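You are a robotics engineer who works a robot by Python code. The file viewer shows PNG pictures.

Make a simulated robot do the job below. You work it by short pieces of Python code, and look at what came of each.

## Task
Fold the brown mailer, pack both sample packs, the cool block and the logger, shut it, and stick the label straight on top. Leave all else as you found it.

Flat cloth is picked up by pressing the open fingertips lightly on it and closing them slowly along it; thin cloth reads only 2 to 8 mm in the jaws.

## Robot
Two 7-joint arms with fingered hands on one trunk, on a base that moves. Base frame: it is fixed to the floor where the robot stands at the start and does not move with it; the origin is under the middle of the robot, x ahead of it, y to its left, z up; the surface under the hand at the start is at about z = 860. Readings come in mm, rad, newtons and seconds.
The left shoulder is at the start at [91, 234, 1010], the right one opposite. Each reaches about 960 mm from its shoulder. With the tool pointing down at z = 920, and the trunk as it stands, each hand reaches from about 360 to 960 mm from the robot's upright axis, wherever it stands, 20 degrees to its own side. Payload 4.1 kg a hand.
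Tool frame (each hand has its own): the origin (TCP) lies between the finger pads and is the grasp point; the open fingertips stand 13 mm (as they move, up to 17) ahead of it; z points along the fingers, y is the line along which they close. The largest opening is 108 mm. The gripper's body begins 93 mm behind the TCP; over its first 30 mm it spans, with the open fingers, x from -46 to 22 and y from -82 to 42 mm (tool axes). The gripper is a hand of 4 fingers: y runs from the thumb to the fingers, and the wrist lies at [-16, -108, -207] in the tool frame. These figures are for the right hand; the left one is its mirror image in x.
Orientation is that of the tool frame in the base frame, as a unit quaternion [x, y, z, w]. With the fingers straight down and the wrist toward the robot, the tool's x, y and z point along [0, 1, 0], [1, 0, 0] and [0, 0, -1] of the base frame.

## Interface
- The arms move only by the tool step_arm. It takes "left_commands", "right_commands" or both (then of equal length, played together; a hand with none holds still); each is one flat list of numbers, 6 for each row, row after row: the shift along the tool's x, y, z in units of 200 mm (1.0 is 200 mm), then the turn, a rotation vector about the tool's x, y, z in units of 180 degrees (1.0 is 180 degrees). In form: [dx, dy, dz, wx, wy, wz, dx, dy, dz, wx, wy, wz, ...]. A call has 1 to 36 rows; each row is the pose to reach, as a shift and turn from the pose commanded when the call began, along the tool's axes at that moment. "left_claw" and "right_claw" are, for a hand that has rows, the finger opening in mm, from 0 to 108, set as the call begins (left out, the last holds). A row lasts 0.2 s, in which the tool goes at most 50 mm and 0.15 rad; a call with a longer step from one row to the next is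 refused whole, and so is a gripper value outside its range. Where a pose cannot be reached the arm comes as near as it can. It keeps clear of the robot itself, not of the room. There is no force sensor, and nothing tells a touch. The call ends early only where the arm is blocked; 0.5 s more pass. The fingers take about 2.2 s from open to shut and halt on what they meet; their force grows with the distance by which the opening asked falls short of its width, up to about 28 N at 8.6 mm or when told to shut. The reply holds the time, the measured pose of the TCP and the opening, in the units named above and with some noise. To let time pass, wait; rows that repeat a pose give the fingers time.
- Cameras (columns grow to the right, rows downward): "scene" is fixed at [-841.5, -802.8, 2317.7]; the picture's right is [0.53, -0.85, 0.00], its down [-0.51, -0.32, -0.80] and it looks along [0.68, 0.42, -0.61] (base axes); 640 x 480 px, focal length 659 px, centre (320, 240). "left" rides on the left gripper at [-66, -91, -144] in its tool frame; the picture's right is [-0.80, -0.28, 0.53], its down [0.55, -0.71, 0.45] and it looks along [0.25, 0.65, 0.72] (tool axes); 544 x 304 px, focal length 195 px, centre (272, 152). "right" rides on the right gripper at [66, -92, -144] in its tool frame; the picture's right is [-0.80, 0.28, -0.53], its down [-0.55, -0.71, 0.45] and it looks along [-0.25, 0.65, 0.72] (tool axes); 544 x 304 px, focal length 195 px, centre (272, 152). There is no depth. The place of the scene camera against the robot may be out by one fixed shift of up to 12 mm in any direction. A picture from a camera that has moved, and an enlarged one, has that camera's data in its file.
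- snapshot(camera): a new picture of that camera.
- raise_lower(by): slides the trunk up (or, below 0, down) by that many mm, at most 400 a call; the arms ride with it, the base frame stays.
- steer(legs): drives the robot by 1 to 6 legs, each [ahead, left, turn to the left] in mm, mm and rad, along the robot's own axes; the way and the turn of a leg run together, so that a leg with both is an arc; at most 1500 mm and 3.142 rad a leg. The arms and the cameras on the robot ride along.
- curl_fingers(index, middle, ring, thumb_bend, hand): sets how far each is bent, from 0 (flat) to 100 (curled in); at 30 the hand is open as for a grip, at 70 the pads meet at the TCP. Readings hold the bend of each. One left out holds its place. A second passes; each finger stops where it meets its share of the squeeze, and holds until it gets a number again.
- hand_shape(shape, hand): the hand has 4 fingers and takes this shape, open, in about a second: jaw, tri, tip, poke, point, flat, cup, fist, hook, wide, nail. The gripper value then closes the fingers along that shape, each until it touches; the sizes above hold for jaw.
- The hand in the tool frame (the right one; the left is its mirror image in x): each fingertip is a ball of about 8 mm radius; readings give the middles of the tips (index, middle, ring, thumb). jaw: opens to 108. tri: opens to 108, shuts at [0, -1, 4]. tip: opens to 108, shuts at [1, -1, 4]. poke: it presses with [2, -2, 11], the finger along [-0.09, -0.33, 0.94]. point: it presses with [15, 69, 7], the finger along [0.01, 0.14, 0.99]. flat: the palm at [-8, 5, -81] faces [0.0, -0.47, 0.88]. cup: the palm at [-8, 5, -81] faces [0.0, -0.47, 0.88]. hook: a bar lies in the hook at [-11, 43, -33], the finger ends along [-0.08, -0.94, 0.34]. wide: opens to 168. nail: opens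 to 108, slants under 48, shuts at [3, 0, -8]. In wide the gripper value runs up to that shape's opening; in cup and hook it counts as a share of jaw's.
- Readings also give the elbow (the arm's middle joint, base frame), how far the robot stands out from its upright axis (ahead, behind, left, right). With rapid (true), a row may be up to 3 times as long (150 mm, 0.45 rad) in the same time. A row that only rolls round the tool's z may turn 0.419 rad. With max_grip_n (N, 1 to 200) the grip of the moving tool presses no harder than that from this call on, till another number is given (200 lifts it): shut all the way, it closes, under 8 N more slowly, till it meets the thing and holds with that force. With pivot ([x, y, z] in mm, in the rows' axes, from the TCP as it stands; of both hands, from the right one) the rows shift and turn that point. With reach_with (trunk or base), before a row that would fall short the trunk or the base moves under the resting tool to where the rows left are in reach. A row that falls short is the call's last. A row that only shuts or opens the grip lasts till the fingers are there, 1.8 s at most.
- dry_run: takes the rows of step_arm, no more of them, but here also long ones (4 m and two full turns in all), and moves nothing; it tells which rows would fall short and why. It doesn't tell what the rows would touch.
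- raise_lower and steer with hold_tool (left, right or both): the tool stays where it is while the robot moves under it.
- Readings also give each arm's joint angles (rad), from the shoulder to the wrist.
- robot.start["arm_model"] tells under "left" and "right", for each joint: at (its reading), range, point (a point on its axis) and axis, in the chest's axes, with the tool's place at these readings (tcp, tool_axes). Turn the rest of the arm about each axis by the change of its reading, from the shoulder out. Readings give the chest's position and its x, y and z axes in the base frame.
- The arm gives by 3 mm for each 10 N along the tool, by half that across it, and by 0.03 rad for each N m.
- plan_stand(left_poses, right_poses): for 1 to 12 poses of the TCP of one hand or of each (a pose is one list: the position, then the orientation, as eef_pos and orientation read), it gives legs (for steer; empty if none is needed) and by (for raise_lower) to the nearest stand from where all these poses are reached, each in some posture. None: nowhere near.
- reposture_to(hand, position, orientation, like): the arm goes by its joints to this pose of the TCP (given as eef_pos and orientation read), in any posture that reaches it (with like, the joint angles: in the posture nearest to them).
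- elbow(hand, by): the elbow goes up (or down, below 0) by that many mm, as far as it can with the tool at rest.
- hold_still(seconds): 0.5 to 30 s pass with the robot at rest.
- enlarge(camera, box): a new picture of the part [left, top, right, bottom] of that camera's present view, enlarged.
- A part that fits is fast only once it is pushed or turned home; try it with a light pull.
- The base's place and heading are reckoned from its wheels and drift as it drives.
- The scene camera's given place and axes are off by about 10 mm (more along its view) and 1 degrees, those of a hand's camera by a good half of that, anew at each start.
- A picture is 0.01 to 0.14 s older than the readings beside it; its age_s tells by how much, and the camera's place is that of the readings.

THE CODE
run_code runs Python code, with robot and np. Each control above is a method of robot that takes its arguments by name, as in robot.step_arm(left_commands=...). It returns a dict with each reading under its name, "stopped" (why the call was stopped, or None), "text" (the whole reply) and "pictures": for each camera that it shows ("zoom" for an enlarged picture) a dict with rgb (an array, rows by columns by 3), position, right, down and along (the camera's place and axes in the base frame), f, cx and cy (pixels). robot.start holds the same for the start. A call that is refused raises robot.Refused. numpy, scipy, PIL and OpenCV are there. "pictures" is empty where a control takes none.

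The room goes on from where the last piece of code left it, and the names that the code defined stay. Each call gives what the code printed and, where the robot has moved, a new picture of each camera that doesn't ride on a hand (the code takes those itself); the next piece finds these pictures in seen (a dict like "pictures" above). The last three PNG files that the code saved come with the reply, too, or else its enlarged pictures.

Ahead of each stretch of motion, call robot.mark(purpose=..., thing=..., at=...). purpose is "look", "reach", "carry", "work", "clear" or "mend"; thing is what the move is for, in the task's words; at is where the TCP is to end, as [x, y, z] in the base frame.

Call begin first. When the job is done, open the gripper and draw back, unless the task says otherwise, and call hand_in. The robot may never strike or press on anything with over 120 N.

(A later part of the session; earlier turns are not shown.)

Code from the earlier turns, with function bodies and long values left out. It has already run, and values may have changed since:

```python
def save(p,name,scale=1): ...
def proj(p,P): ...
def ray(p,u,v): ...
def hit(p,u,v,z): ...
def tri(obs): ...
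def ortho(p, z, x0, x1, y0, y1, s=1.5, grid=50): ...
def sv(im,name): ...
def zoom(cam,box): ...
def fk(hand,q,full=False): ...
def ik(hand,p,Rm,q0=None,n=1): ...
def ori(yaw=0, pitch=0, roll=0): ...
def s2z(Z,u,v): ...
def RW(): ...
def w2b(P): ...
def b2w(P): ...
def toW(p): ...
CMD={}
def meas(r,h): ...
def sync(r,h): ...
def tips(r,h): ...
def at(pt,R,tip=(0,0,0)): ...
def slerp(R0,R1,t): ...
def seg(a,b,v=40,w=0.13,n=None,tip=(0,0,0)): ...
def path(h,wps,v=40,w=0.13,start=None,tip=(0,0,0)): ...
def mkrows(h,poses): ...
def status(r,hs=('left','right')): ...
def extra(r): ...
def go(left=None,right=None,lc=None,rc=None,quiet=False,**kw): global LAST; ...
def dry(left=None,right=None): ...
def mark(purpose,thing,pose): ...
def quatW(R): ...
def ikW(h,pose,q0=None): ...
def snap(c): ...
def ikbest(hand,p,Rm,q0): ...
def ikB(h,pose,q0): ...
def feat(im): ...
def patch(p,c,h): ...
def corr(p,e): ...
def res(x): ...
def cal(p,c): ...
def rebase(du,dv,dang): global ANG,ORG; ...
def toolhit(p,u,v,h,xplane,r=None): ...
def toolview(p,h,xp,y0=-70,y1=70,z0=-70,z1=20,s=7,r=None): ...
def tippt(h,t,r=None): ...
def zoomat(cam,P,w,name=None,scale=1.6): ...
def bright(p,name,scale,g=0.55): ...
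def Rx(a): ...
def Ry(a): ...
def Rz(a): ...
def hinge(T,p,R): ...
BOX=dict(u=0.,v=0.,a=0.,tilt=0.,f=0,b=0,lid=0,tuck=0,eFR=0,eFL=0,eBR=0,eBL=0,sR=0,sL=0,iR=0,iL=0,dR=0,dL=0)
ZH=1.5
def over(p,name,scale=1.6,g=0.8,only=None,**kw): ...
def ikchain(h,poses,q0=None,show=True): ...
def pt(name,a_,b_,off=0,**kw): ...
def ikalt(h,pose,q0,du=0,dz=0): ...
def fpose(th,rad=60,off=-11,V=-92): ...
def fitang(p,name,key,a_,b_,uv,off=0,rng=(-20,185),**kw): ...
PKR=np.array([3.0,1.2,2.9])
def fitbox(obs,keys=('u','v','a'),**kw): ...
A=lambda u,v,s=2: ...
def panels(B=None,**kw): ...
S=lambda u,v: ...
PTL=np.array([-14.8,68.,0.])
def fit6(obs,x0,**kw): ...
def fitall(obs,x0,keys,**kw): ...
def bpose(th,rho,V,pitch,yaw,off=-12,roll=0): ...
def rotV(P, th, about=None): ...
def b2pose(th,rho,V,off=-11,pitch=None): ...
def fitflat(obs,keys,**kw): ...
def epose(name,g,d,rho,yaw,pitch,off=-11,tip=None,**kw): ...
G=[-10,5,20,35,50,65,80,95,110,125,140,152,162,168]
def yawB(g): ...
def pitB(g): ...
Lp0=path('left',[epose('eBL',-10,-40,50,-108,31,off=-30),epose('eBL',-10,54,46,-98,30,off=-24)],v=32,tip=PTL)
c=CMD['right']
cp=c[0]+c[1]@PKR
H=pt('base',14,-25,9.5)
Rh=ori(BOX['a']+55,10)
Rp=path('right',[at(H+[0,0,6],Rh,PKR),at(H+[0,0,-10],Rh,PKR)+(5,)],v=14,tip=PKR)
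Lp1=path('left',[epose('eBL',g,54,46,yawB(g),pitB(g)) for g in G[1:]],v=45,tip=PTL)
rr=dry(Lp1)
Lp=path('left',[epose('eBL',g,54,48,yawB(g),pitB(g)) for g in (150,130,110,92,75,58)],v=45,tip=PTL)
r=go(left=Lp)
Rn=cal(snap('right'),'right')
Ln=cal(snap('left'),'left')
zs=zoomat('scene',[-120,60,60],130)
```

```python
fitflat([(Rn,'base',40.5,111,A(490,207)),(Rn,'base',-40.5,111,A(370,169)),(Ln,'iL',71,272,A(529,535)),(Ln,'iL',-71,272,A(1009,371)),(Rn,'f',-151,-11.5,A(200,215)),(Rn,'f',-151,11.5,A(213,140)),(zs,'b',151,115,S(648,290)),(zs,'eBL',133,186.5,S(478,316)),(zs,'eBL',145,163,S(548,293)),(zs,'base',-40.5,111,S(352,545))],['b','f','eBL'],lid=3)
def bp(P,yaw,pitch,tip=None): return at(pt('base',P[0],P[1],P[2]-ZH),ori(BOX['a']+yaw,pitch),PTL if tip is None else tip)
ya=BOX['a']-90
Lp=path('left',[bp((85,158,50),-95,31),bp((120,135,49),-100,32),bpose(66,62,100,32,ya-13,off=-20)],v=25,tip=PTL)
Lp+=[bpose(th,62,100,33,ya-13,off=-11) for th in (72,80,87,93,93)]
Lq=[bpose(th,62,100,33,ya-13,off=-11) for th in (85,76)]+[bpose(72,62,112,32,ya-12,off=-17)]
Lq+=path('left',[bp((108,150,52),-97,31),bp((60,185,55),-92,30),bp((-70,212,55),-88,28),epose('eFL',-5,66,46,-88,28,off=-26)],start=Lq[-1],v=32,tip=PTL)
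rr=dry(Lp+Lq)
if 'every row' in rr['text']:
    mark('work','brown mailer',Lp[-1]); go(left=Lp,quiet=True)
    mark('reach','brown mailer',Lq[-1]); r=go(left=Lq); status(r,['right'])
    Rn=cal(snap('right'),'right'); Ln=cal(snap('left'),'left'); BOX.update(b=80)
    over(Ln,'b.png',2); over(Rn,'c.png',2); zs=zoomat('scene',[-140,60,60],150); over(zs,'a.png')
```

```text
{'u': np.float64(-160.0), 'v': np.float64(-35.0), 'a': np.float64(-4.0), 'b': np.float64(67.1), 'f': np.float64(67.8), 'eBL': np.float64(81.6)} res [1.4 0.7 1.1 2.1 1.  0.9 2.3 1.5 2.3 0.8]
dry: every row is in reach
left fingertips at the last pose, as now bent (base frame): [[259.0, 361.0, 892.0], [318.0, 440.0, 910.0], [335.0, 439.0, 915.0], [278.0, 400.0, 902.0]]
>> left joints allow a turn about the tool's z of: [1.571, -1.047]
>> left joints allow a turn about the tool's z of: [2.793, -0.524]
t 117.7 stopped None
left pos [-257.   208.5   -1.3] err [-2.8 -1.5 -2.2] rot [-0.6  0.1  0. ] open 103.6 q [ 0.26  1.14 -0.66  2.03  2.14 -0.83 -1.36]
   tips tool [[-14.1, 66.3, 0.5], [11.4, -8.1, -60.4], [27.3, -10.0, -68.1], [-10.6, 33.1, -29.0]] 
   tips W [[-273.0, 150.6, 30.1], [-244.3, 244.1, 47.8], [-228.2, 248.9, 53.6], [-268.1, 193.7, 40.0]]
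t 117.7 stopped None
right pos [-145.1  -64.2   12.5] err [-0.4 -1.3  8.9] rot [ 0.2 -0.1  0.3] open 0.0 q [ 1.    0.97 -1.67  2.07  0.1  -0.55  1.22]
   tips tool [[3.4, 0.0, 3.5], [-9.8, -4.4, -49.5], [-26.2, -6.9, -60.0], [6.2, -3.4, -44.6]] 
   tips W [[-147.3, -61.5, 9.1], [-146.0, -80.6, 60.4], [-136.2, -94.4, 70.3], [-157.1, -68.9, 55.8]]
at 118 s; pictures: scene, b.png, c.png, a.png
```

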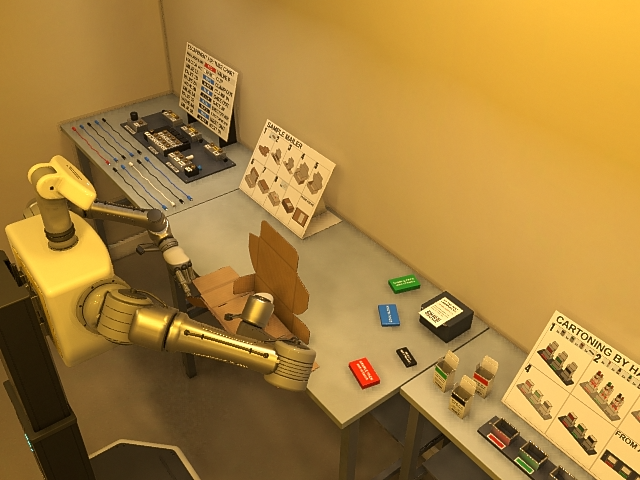

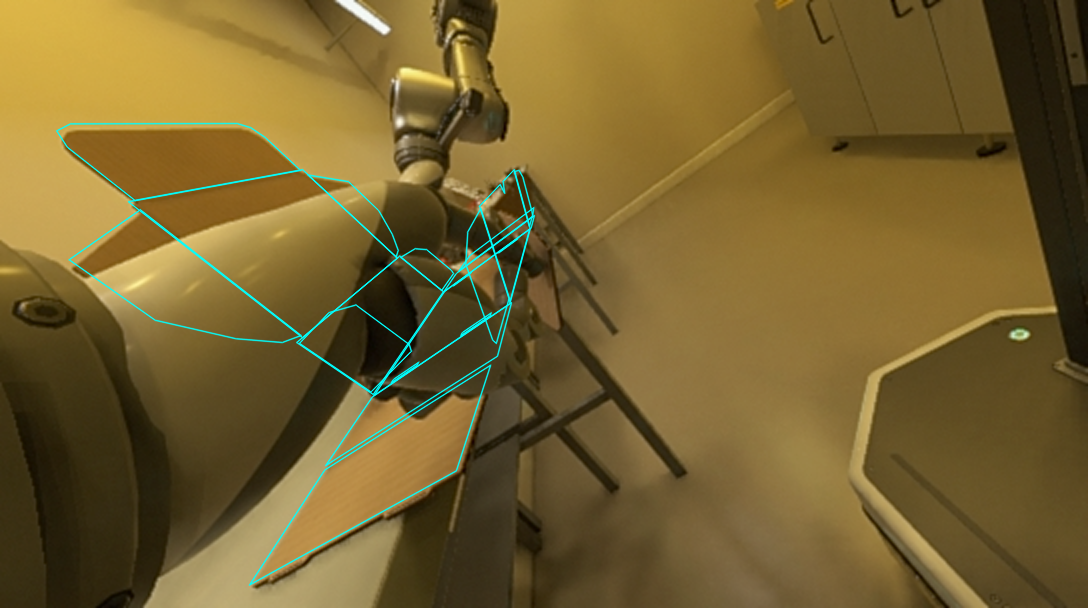

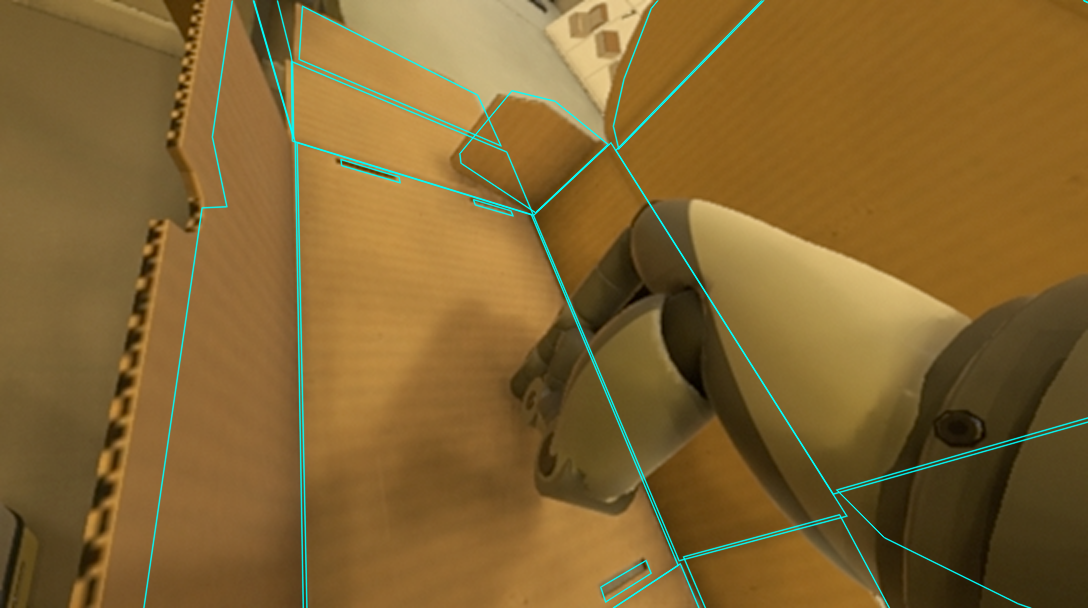

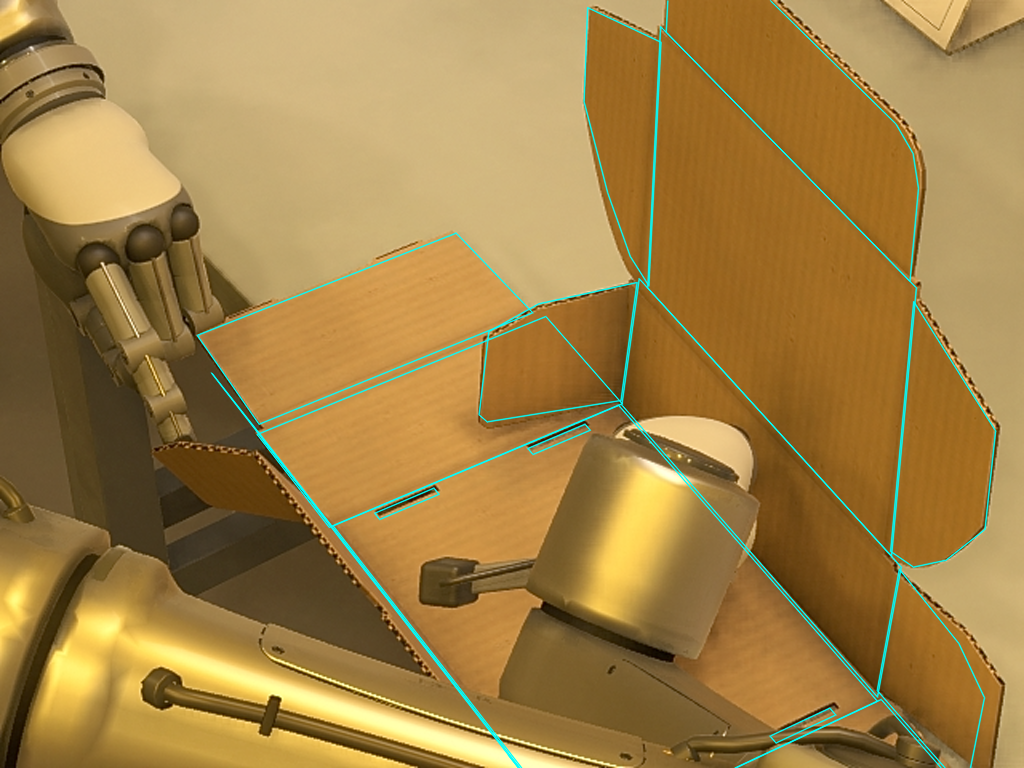

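```python
Lp=path('left',[bp((-116,200,36),-88,28),bp((-125,222,42),-88,28),bp((-160,218,42),-88,28)],v=24,tip=PTL)
mark('mend','brown mailer',Lp[-1]); r=go(left=Lp)
zs=zoomat('scene',[-190,60,60],150); BOX.update(f=62,eFL=-15); over(zs,'a.png')
Rn=cal(snap('right'),'right'); Ln=cal(snap('left'),'left'); over(Ln,'b.png',2); over(Rn,'c.png',2)
```

```text
>> left joints allow a turn about the tool's z of: [2.793, -0.698]
t 119.6 stopped None
left pos [-290.   250.1    8.6] err [-2.4 -3.  -1.5] rot [-0.5  0.1  0.1] open 0.0 q [ 0.13  1.25 -0.57  2.07  2.25 -0.86 -1.47]
   tips tool [[-15.3, 68.0, -0.3], [11.4, -8.1, -60.4], [27.3, -10.0, -68.1], [-10.6, 33.1, -29.0]] 
   tips W [[-307.2, 191.0, 41.4], [-277.4, 285.6, 57.8], [-261.3, 290.5, 63.6], [-301.1, 235.2, 49.9]]
at 120 s; pictures: scene, a.png, b.png, c.png
```

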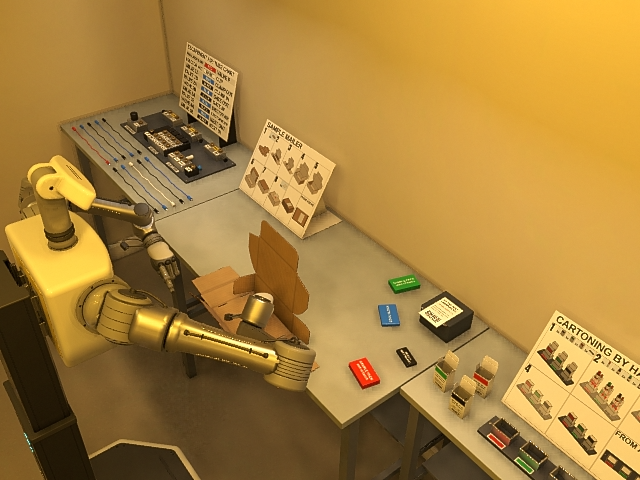

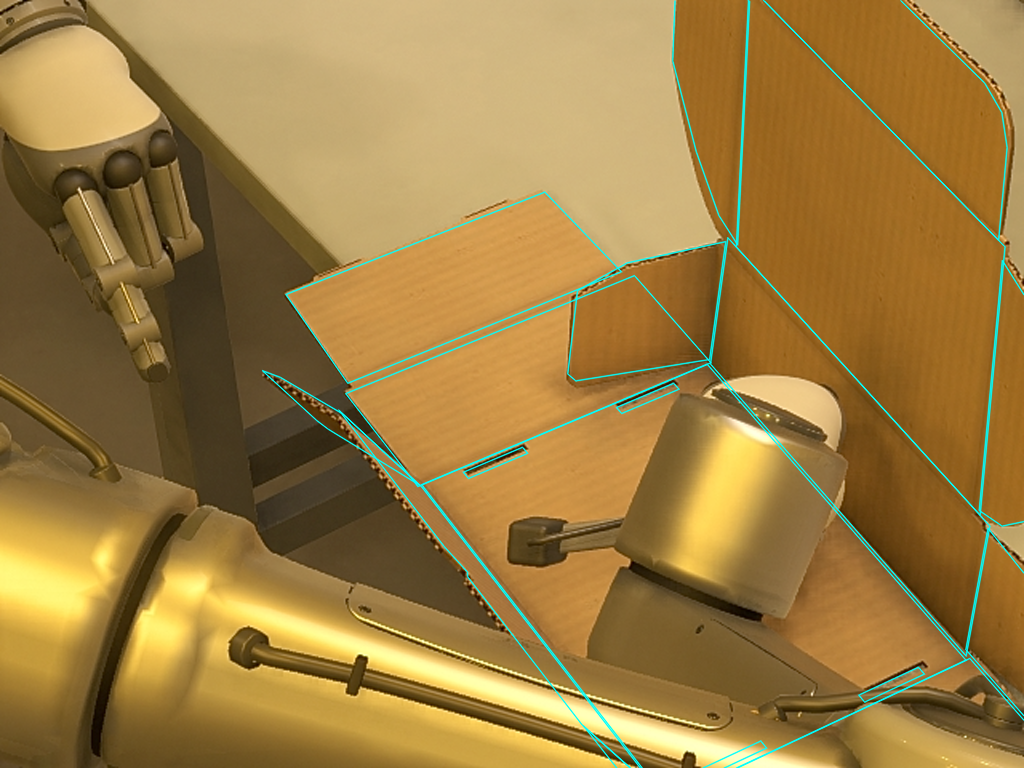

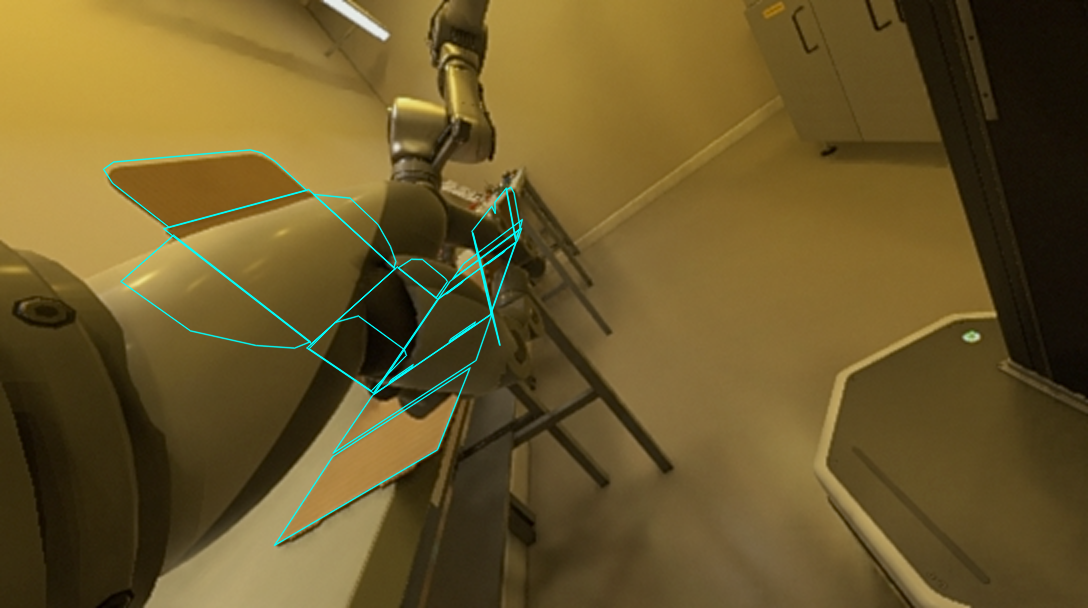

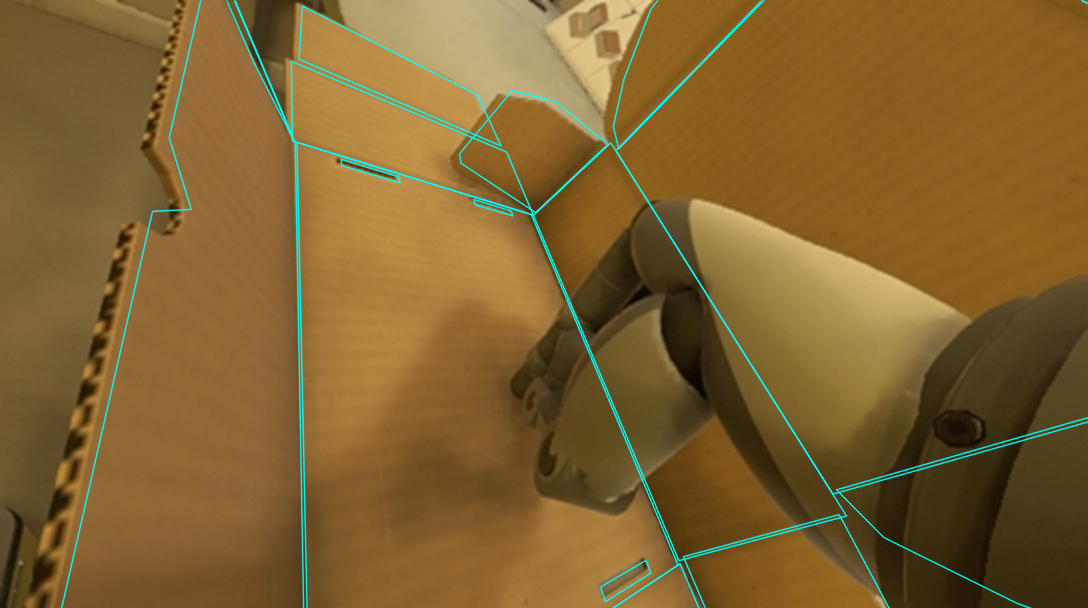

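```python
BOX.update(f=58,b=81)
c=CMD['right']; cp=c[0]+c[1]@PKR
FJ=np.array([0,61.5,4.]); TJ=np.array([-6.8,-61,2.])
Rj=ori(BOX['a'],-19)
up=at(pt('base',-22,-48,62),ori(BOX['a']+10,-15),FJ)
Rp=path('right',[at(cp+[0,0,12],c[1],PKR)+(6,),at(cp+[0,0,45],c[1],PKR)+(18,),(up[0]+[0,0,20],up[1])],v=25)
rr=dry(None,Rp)
mark('clear','brown mailer',Rp[-1]); r=go(right=Rp)
r=robot.hand_shape(shape='jaw',hand='right'); LAST=r; status(r,['right'])
Rn=cal(snap('right'),'right'); over(Rn,'c.png',2); zs=zoomat('scene',[-190,0,60],170); over(zs,'a.png')
```

```text
dry: every row is in reach
right fingertips at the last pose, as now bent (base frame): [[208.0, 131.0, 961.0], [215.0, 116.0, 1014.0], [210.0, 100.0, 1024.0], [217.0, 132.0, 1008.0]]
>> right joints allow a turn about the tool's z of: [1.222, -4.712]
t 122.4 stopped None
right pos [-242.3  -87.4  105.2] err [1.1 0.1 1.9] rot [-0.   0.2  0.1] open 0.0 q [ 0.98  0.86 -1.3   2.52  0.76 -1.67  1.65]
   tips tool [[1.5, 1.0, 3.0], [-9.8, -4.4, -49.5], [-26.2, -6.9, -60.0], [6.2, -3.4, -44.6]] 
   tips W [[-242.3, -85.9, 102.0], [-232.6, -96.2, 154.1], [-230.5, -112.5, 164.9], [-234.6, -80.3, 149.1]]
t 123.3 stopped None
right pos [-243.7  -86.4  104.6] err [-0.3  1.1  1.3] rot [-0.2  0.2  0.1] open 103.5 q [ 0.98  0.86 -1.3   2.51  0.76 -1.68  1.65]
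   tips tool [[8.3, 56.4, 5.6], [-9.7, 54.0, 3.9], [-28.8, 55.7, 2.5], [-6.8, -57.5, 3.0]] 
   tips W [[-191.9, -72.6, 84.4], [-191.9, -90.7, 86.7], [-187.8, -109.4, 87.7], [-298.9, -99.1, 116.8]]
at 123 s; pictures: scene, c.png, a.png
```

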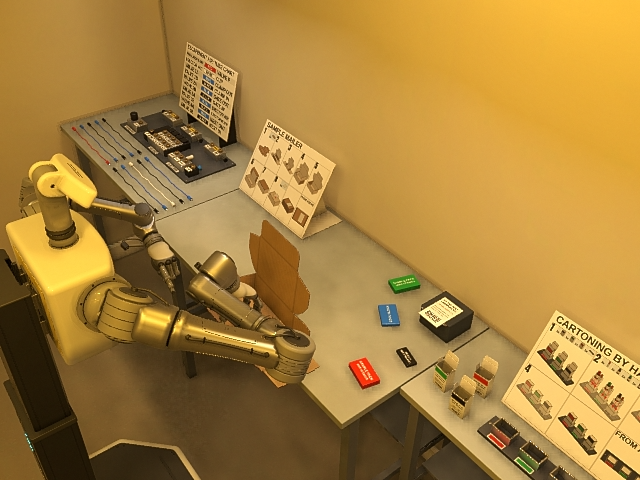

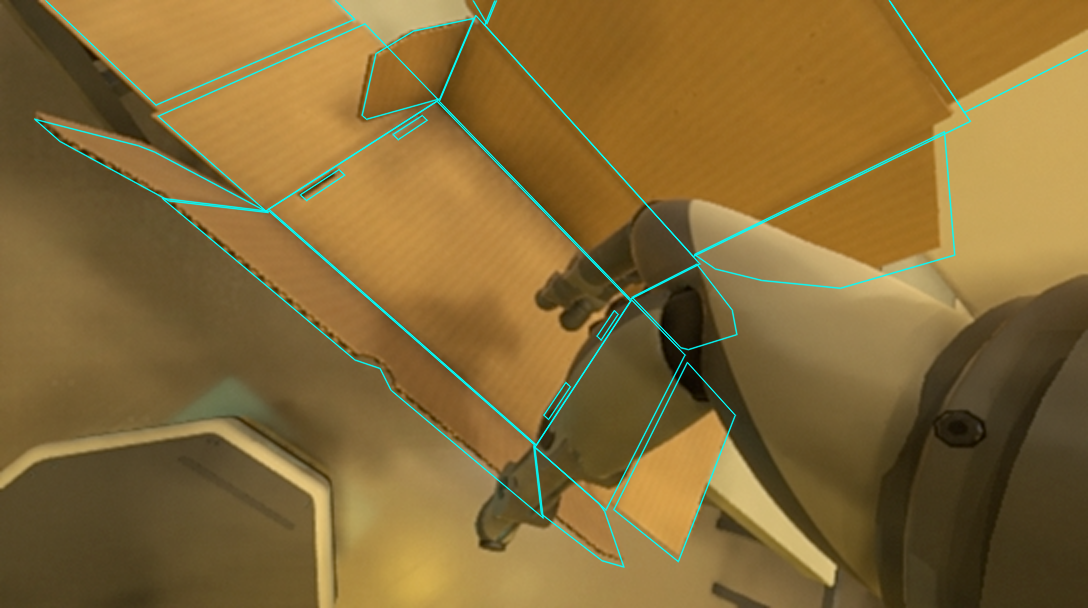

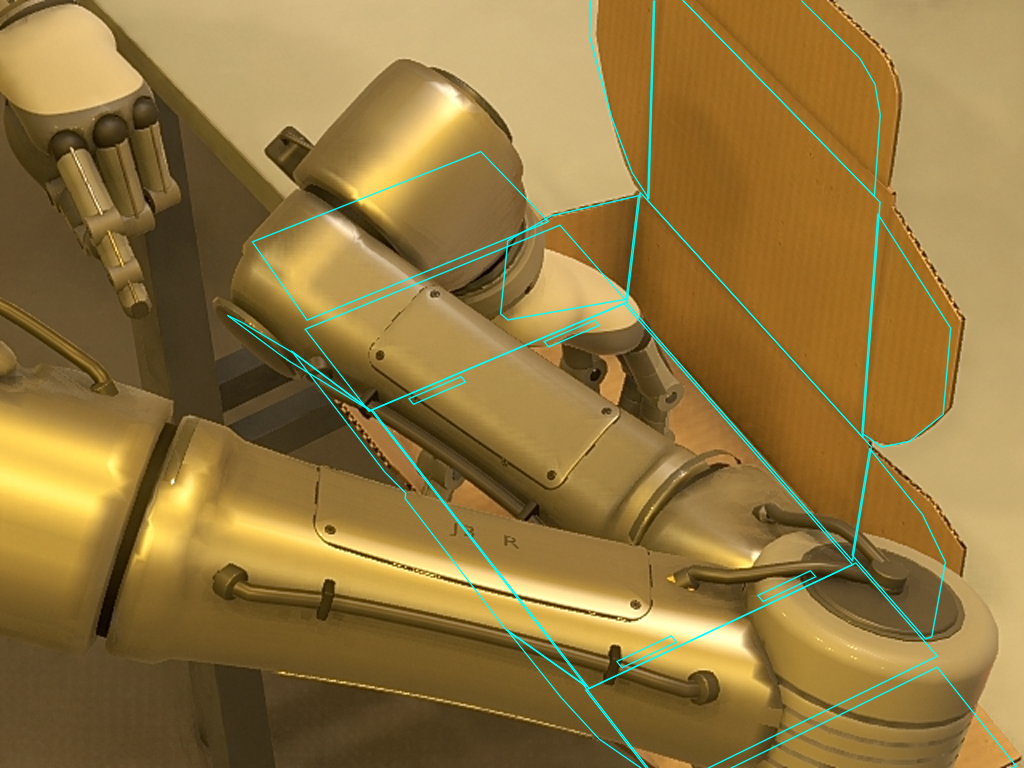

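```python
mark('reach','brown mailer',at(pt('base',16,-48,9.5),ori(BOX['a'],-8),FJ))
r=robot.curl_fingers(thumb_bend=5,hand='right'); LAST=r; status(r,['right']); print(r['right_bend'])
Ln=cal(snap('left'),'left'); T=tips(r,'right')
zl=zoomat('left',T[3],120); bright(zl,'b.png',2,0.7)
Rn=cal(snap('right'),'right'); over(Rn,'c.png',2)
print(fitang(Rn,'f','f',-151,11.5,A(358,355)))
```

```text
t 124.8 stopped None
right pos [-243.8  -86.4  104.6] err [-0.4  1.1  1.3] rot [-0.2  0.2 -0.1] open 117.9 q [ 0.98  0.86 -1.3   2.52  0.76 -1.68  1.65]
   tips tool [[7.9, 56.6, 5.5], [-10.2, 62.3, 5.2], [-27.0, 61.1, 0.3], [-8.9, -75.3, -4.1]] 
   tips W [[-191.7, -73.1, 84.4], [-184.3, -90.6, 83.3], [-182.4, -107.2, 88.4], [-314.1, -102.7, 128.3]]
[32.0, 30.0, 30.0, 21.0]
(np.float64(60.0), np.float64(0.4))
at 125 s; pictures: scene, b.png, c.png
```

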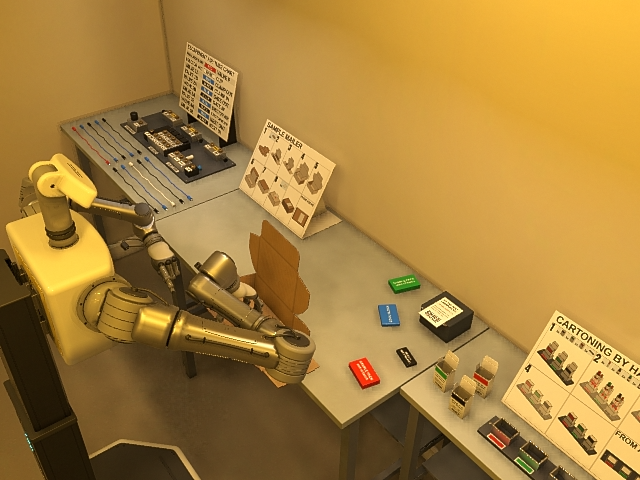

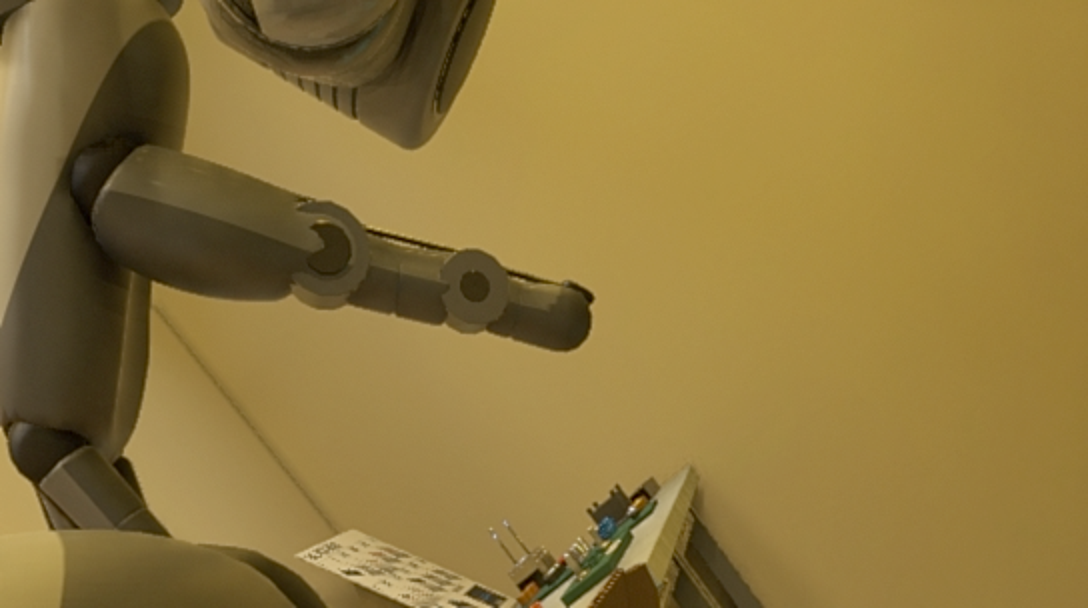

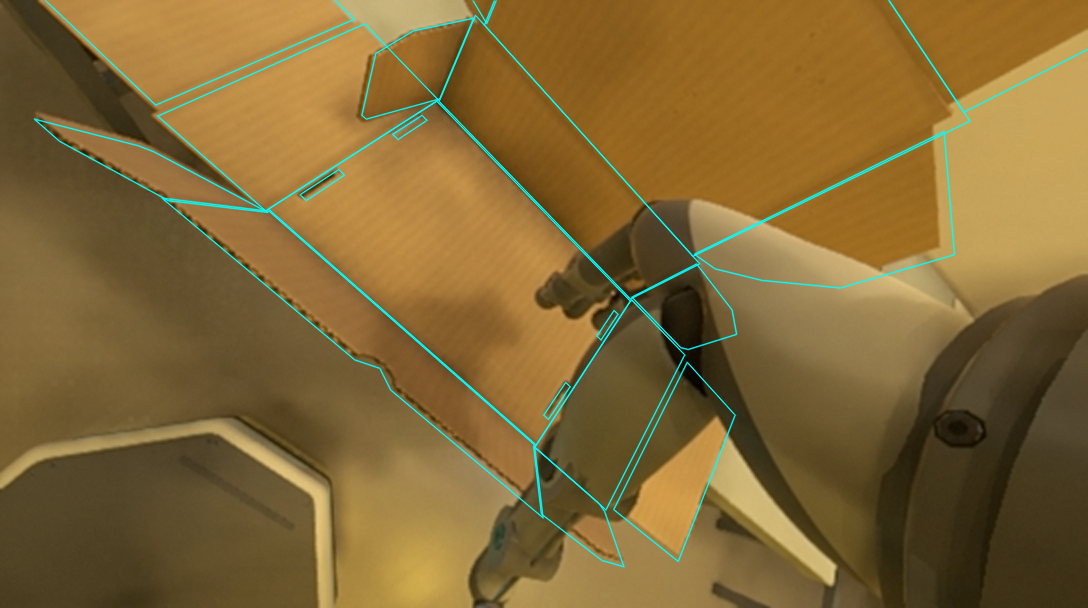

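```python
BOX.update(f=60)
FJ=np.array([-1.,60,5.3]); Rj=ori(BOX['a'],-16)
H=pt('base',2,-45,9.5)
Rp=path('right',[at(H+[-8,0,34],Rj,FJ),at(H+[-2,0,8],Rj,FJ)+(13,),at(H+[0,0,-10],Rj,FJ)+(5,)],v=20,tip=FJ)
rr=dry(None,Rp)
mark('reach','brown mailer',Rp[-1]); r=go(right=Rp)
Rn=cal(snap('right'),'right'); over(Rn,'a.png',2)
mark('work','brown mailer',Rp[-1])
r=robot.curl_fingers(thumb_bend=48,hand='right'); LAST=r; status(r,['right']); print(r['right_bend'])
BOX.update(f=88)
Rn=cal(snap('right'),'right'); over(Rn,'b.png',2); Ln=cal(snap('left'),'left'); over(Ln,'c.png',2)
```

```text
dry: every row is in reach
right fingertips at the last pose, as now bent (base frame): [[289.0, 117.0, 863.0], [286.0, 98.0, 862.0], [280.0, 81.0, 866.0], [168.0, 151.0, 908.0]]
>> right joints allow a turn about the tool's z of: [1.222, -4.538]
t 127.2 stopped None
right pos [-214.4  -74.5   29.5] err [2.8 0.6 6.9] rot [-0.3 -1.3  0.1] open 130.4 q [ 0.88  0.75 -1.38  2.31  0.59 -1.65  1.74]
   tips tool [[7.9, 56.6, 5.5], [-9.9, 58.3, 3.8], [-27.0, 61.1, 0.3], [-10.2, -86.7, -11.4]] 
   tips W [[-160.6, -70.4, 9.8], [-159.8, -88.2, 11.1], [-157.3, -105.5, 13.8], [-295.8, -79.1, 62.6]]
t 128.4 stopped None
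right pos [-216.5  -72.6   30.5] err [0.7 2.5 7.9] rot [-0.5 -1.6  0.1] open 63.2 q [ 0.88  0.75 -1.38  2.31  0.58 -1.65  1.74]
   tips tool [[8.4, 57.2, 4.9], [-9.7, 59.1, 3.1], [-27.0, 61.1, 0.3], [-1.1, -19.5, -0.9]] 
   tips W [[-161.8, -68.0, 11.5], [-160.8, -86.2, 12.9], [-159.3, -103.6, 15.2], [-235.2, -72.4, 36.2]]
[32.0, 32.0, 30.0, 55.0]
at 129 s; pictures: scene, a.png, b.png, c.png
```

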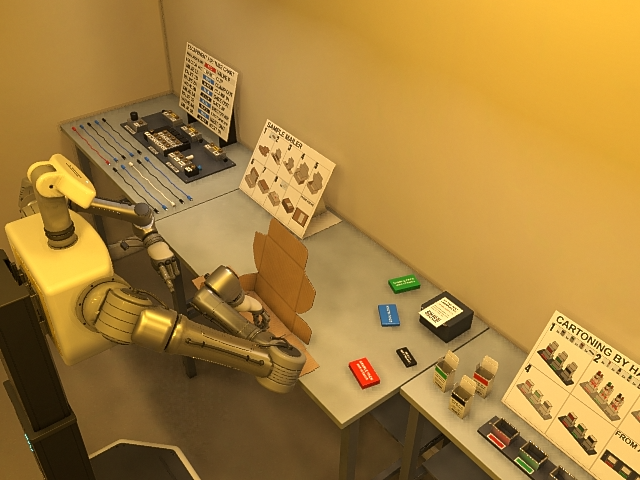

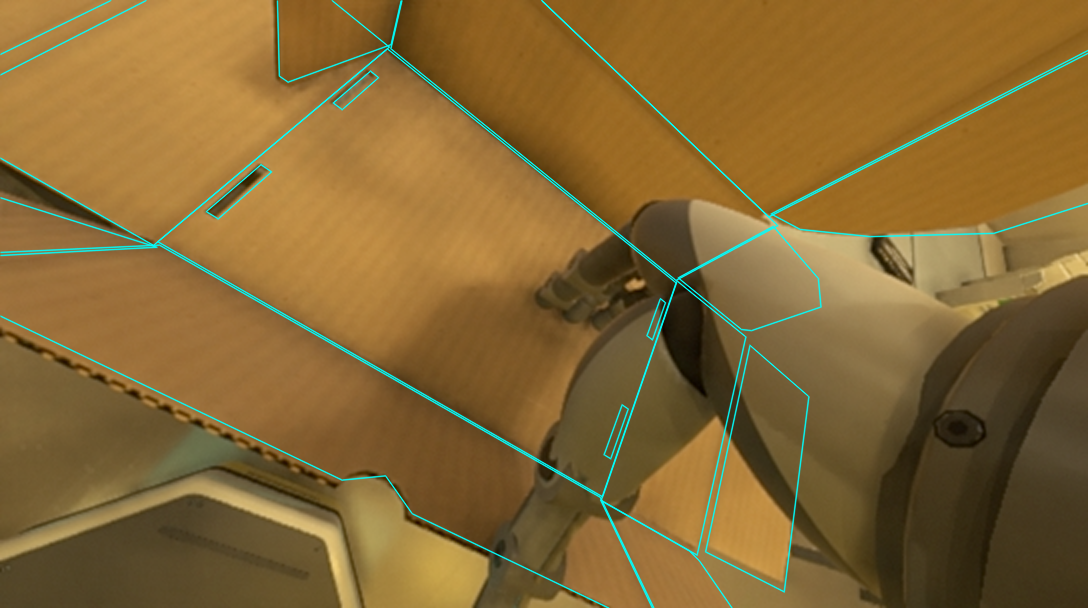

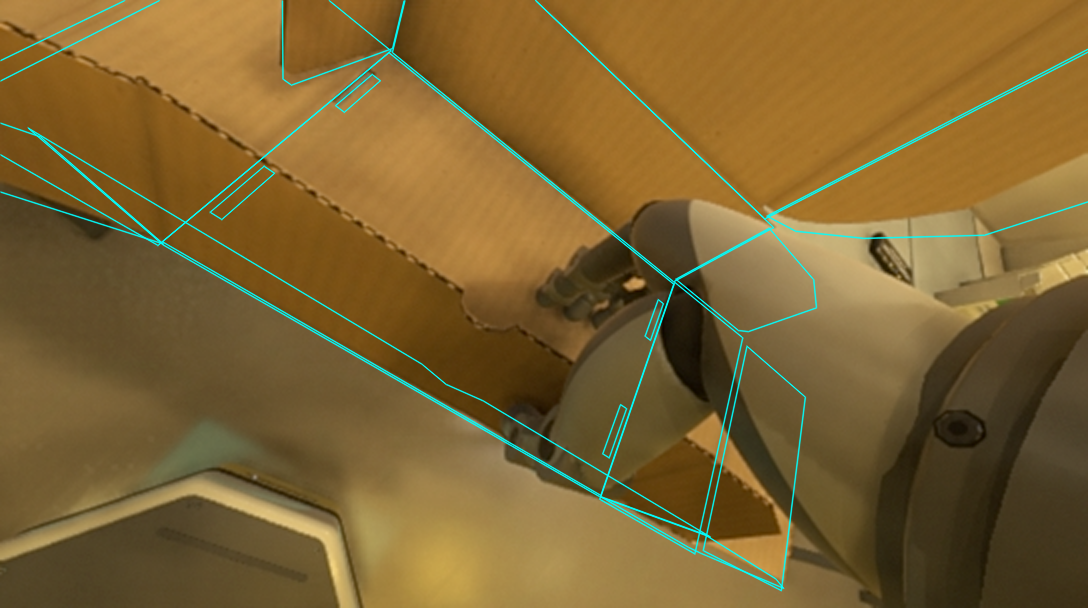

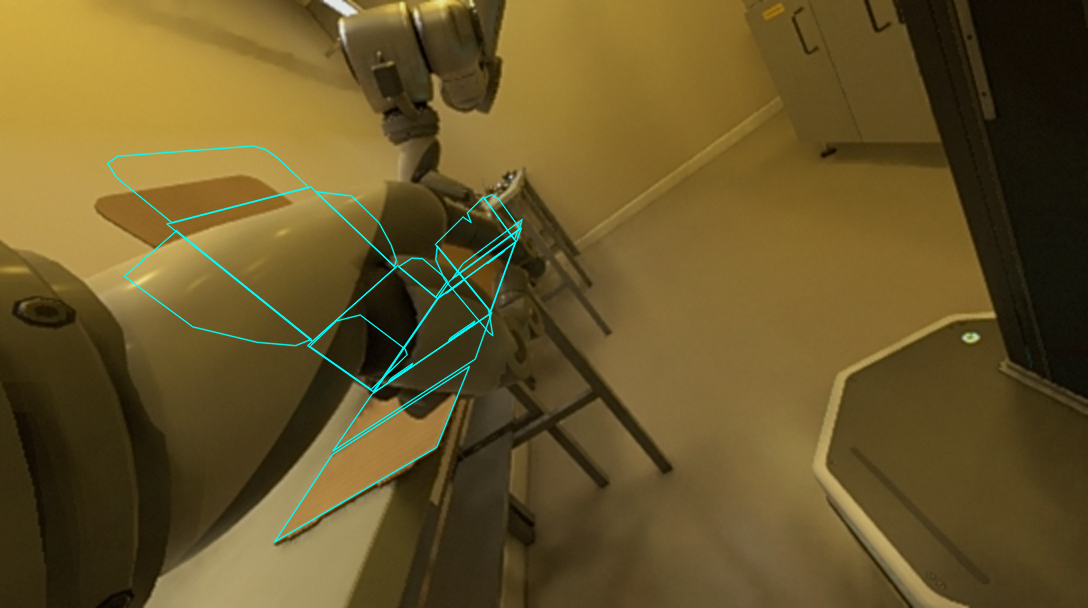

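```python
r=robot.hold_still(seconds=0.7); LAST=r; status(r,['right']); print(r['right_bend'])
Rn=cal(snap('right'),'right'); over(Rn,'b.png',2)
zs=zoomat('scene',[-130,0,120],220); over(zs,'a.png')
```

```text
t 129.4 stopped None
right pos [-216.3  -72.5   30.4] err [0.9 2.7 7.8] rot [-0.4 -1.8  0.2] open 62.2 q [ 0.88  0.75 -1.38  2.31  0.58 -1.65  1.74]
   tips tool [[8.4, 57.2, 4.9], [-10.3, 58.9, 2.9], [-27.0, 61.1, 0.3], [0.1, -19.1, -1.9]] 
   tips W [[-161.6, -67.8, 11.6], [-160.7, -86.5, 13.2], [-159.1, -103.4, 15.3], [-234.3, -71.1, 36.9]]
[32.0, 32.0, 30.0, 53.0]
at 129 s; pictures: scene, b.png, a.png
```

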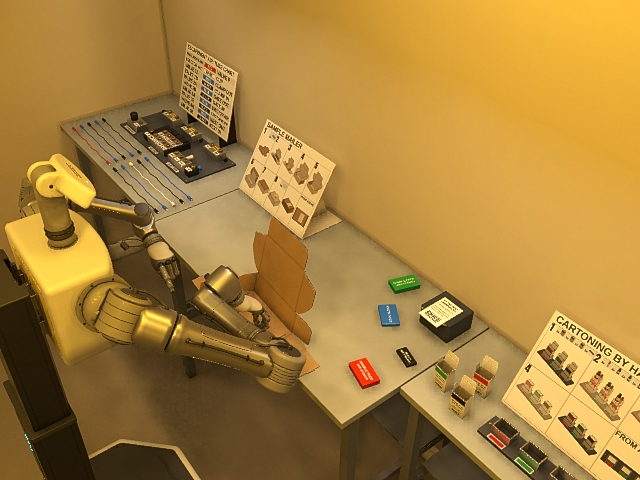

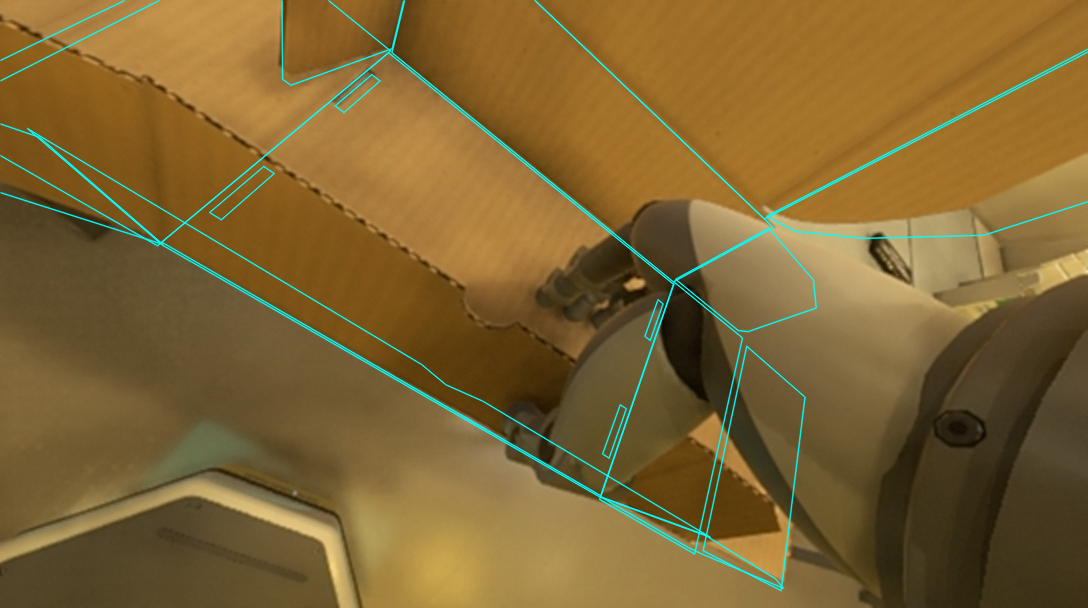

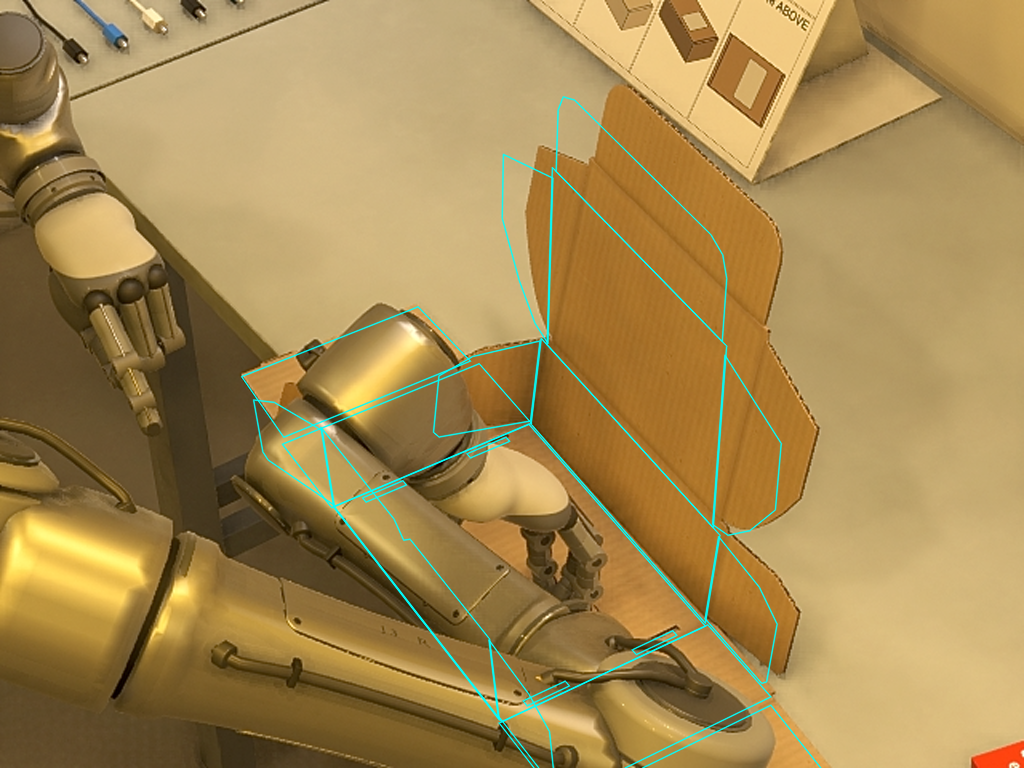

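```python
r=robot.curl_fingers(thumb_bend=40,hand='right'); r=robot.hold_still(seconds=0.5); LAST=r; status(r,['right']); print(r['right_bend'])
BOX.update(lid=-8,b=80,f=90)
Rn=cal(snap('right'),'right'); over(Rn,'b.png',2)
```

```text
t 131.1 stopped None
right pos [-213.7  -73.4   29.2] err [3.5 1.7 6.6] rot [-0.2 -1.3  0.1] open 82.3 q [ 0.88  0.75 -1.38  2.31  0.58 -1.65  1.74]
   tips tool [[8.0, 57.1, 4.9], [-10.3, 58.9, 2.9], [-27.0, 61.1, 0.3], [-4.2, -39.4, 1.8]] 
   tips W [[-159.3, -69.2, 10.0], [-158.3, -87.6, 11.5], [-156.7, -104.4, 13.5], [-252.5, -75.0, 37.4]]
[32.0, 33.0, 30.0, 48.0]
at 131 s; pictures: scene, b.png
```

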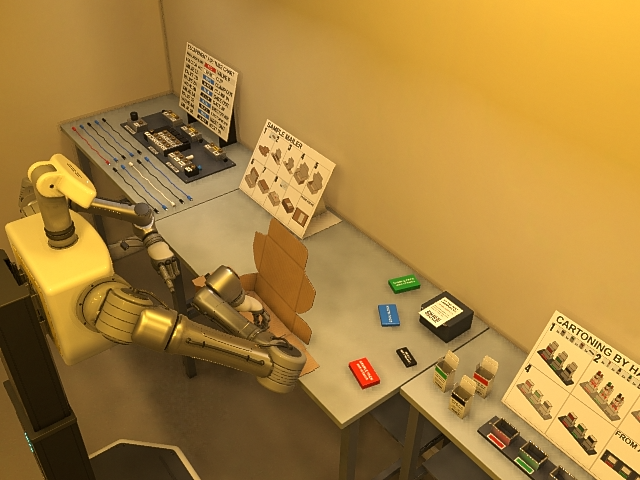

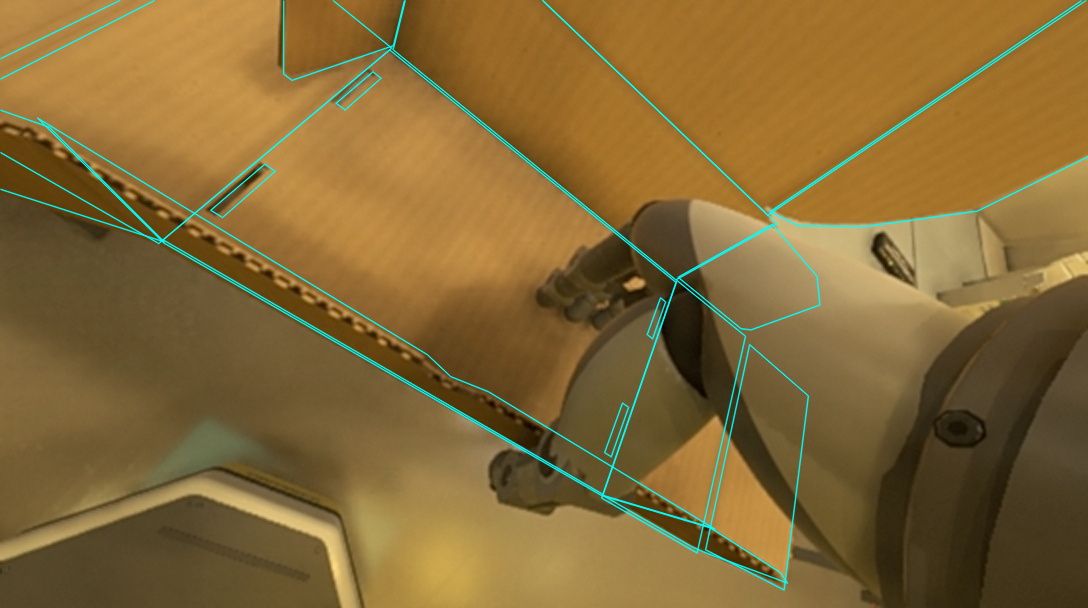

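```python
BOX.update(f=87)
yawF=lambda g: np.interp(g,[80,115,135,160],[-90,-74,-74,-85]); pitF=lambda g: np.interp(g,[60,130],[26,8])
Lp=path('left',[bp((-145,180,46),-90,27),epose('eFL',-14,54,47,-90,26,off=-22)],v=25,tip=PTL)
mark('reach','brown mailer',Lp[-1]); go(left=Lp,right=[(CMD['right'][0]+[0,0,-4],CMD['right'][1])],quiet=True)
Lp=path('left',[epose('eFL',g,54,47,yawF(g),pitF(g)) for g in (-5,10,25,40,55,70,85,100,115,130,143,153,160)],v=45,tip=PTL)
rr=dry(Lp)
if 'every row' in rr['text']:
    mark('work','brown mailer',Lp[-1]); r=go(left=Lp); status(r,['right'])
    Rn=cal(snap('right'),'right'); over(Rn,'a.png',2,eFL=155)
    Lp=path('left',[epose('eFL',g,54,48,yawF(g),pitF(g)) for g in (145,128,110,92,75,58)],v=45,tip=PTL)
    mark('clear','brown mailer',Lp[-1]); r=go(left=Lp)
    BOX.update(eFL=82); Rn=cal(snap('right'),'right'); Ln=cal(snap('left'),'left'); over(Rn,'b.png',2); over(Ln,'c.png',2)
```

```text
>> left joints allow a turn about the tool's z of: [3.84, -0.524]
>> right joints allow a turn about the tool's z of: [1.222, -4.538]
dry: every row is in reach
left fingertips at the last pose, as now bent (base frame): [[283.0, 230.0, 912.0], [335.0, 301.0, 961.0], [351.0, 299.0, 967.0], [299.0, 265.0, 935.0]]
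>> left joints allow a turn about the tool's z of: [4.189, -2.094]
t 136.7 stopped None
left pos [-192.2  101.3   41.9] err [-1.8 -1.8  0.4] rot [-0.5 -0.  -0.1] open 103.7 q [ 0.72  0.99 -1.04  2.18  1.37 -0.8  -0.4 ]
   tips tool [[-14.9, 65.7, -0.6], [11.4, -8.1, -60.4], [27.3, -10.0, -68.1], [-10.6, 33.1, -29.0]] 
   tips W [[-206.1, 36.2, 52.2], [-181.1, 118.4, 100.4], [-165.2, 121.7, 107.8], [-202.3, 72.7, 75.5]]
t 136.7 stopped None
right pos [-214.6  -73.3   27.9] err [2.6 1.8 9.3] rot [-0.2 -2.4  0.1] open 76.7 q [ 0.89  0.75 -1.39  2.31  0.56 -1.64  1.75]
   tips tool [[8.5, 57.5, 4.9], [-9.6, 57.8, 3.2], [-27.0, 61.1, 0.3], [-2.2, -33.5, 2.0]] 
   tips W [[-159.4, -68.6, 9.6], [-160.0, -86.7, 11.2], [-157.3, -104.3, 13.3], [-247.7, -73.3, 33.8]]
>> left joints allow a turn about the tool's z of: [2.618, -0.524]
t 138.7 stopped None
left pos [-171.   176.9   22.3] err [-1.6 -3.2 -0.4] rot [-0.6 -0.1 -0.1] open 103.7 q [ 0.54  1.04 -0.79  1.86  2.14 -0.89 -1.28]
   tips tool [[-14.7, 67.0, -0.5], [11.4, -8.1, -60.4], [27.3, -10.0, -68.1], [-10.6, 33.1, -29.0]] 
   tips W [[-190.0, 118.4, 52.7], [-157.3, 210.3, 72.7], [-141.1, 214.3, 78.8], [-182.9, 161.1, 63.0]]
at 139 s; pictures: scene, a.png, b.png, c.png
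```

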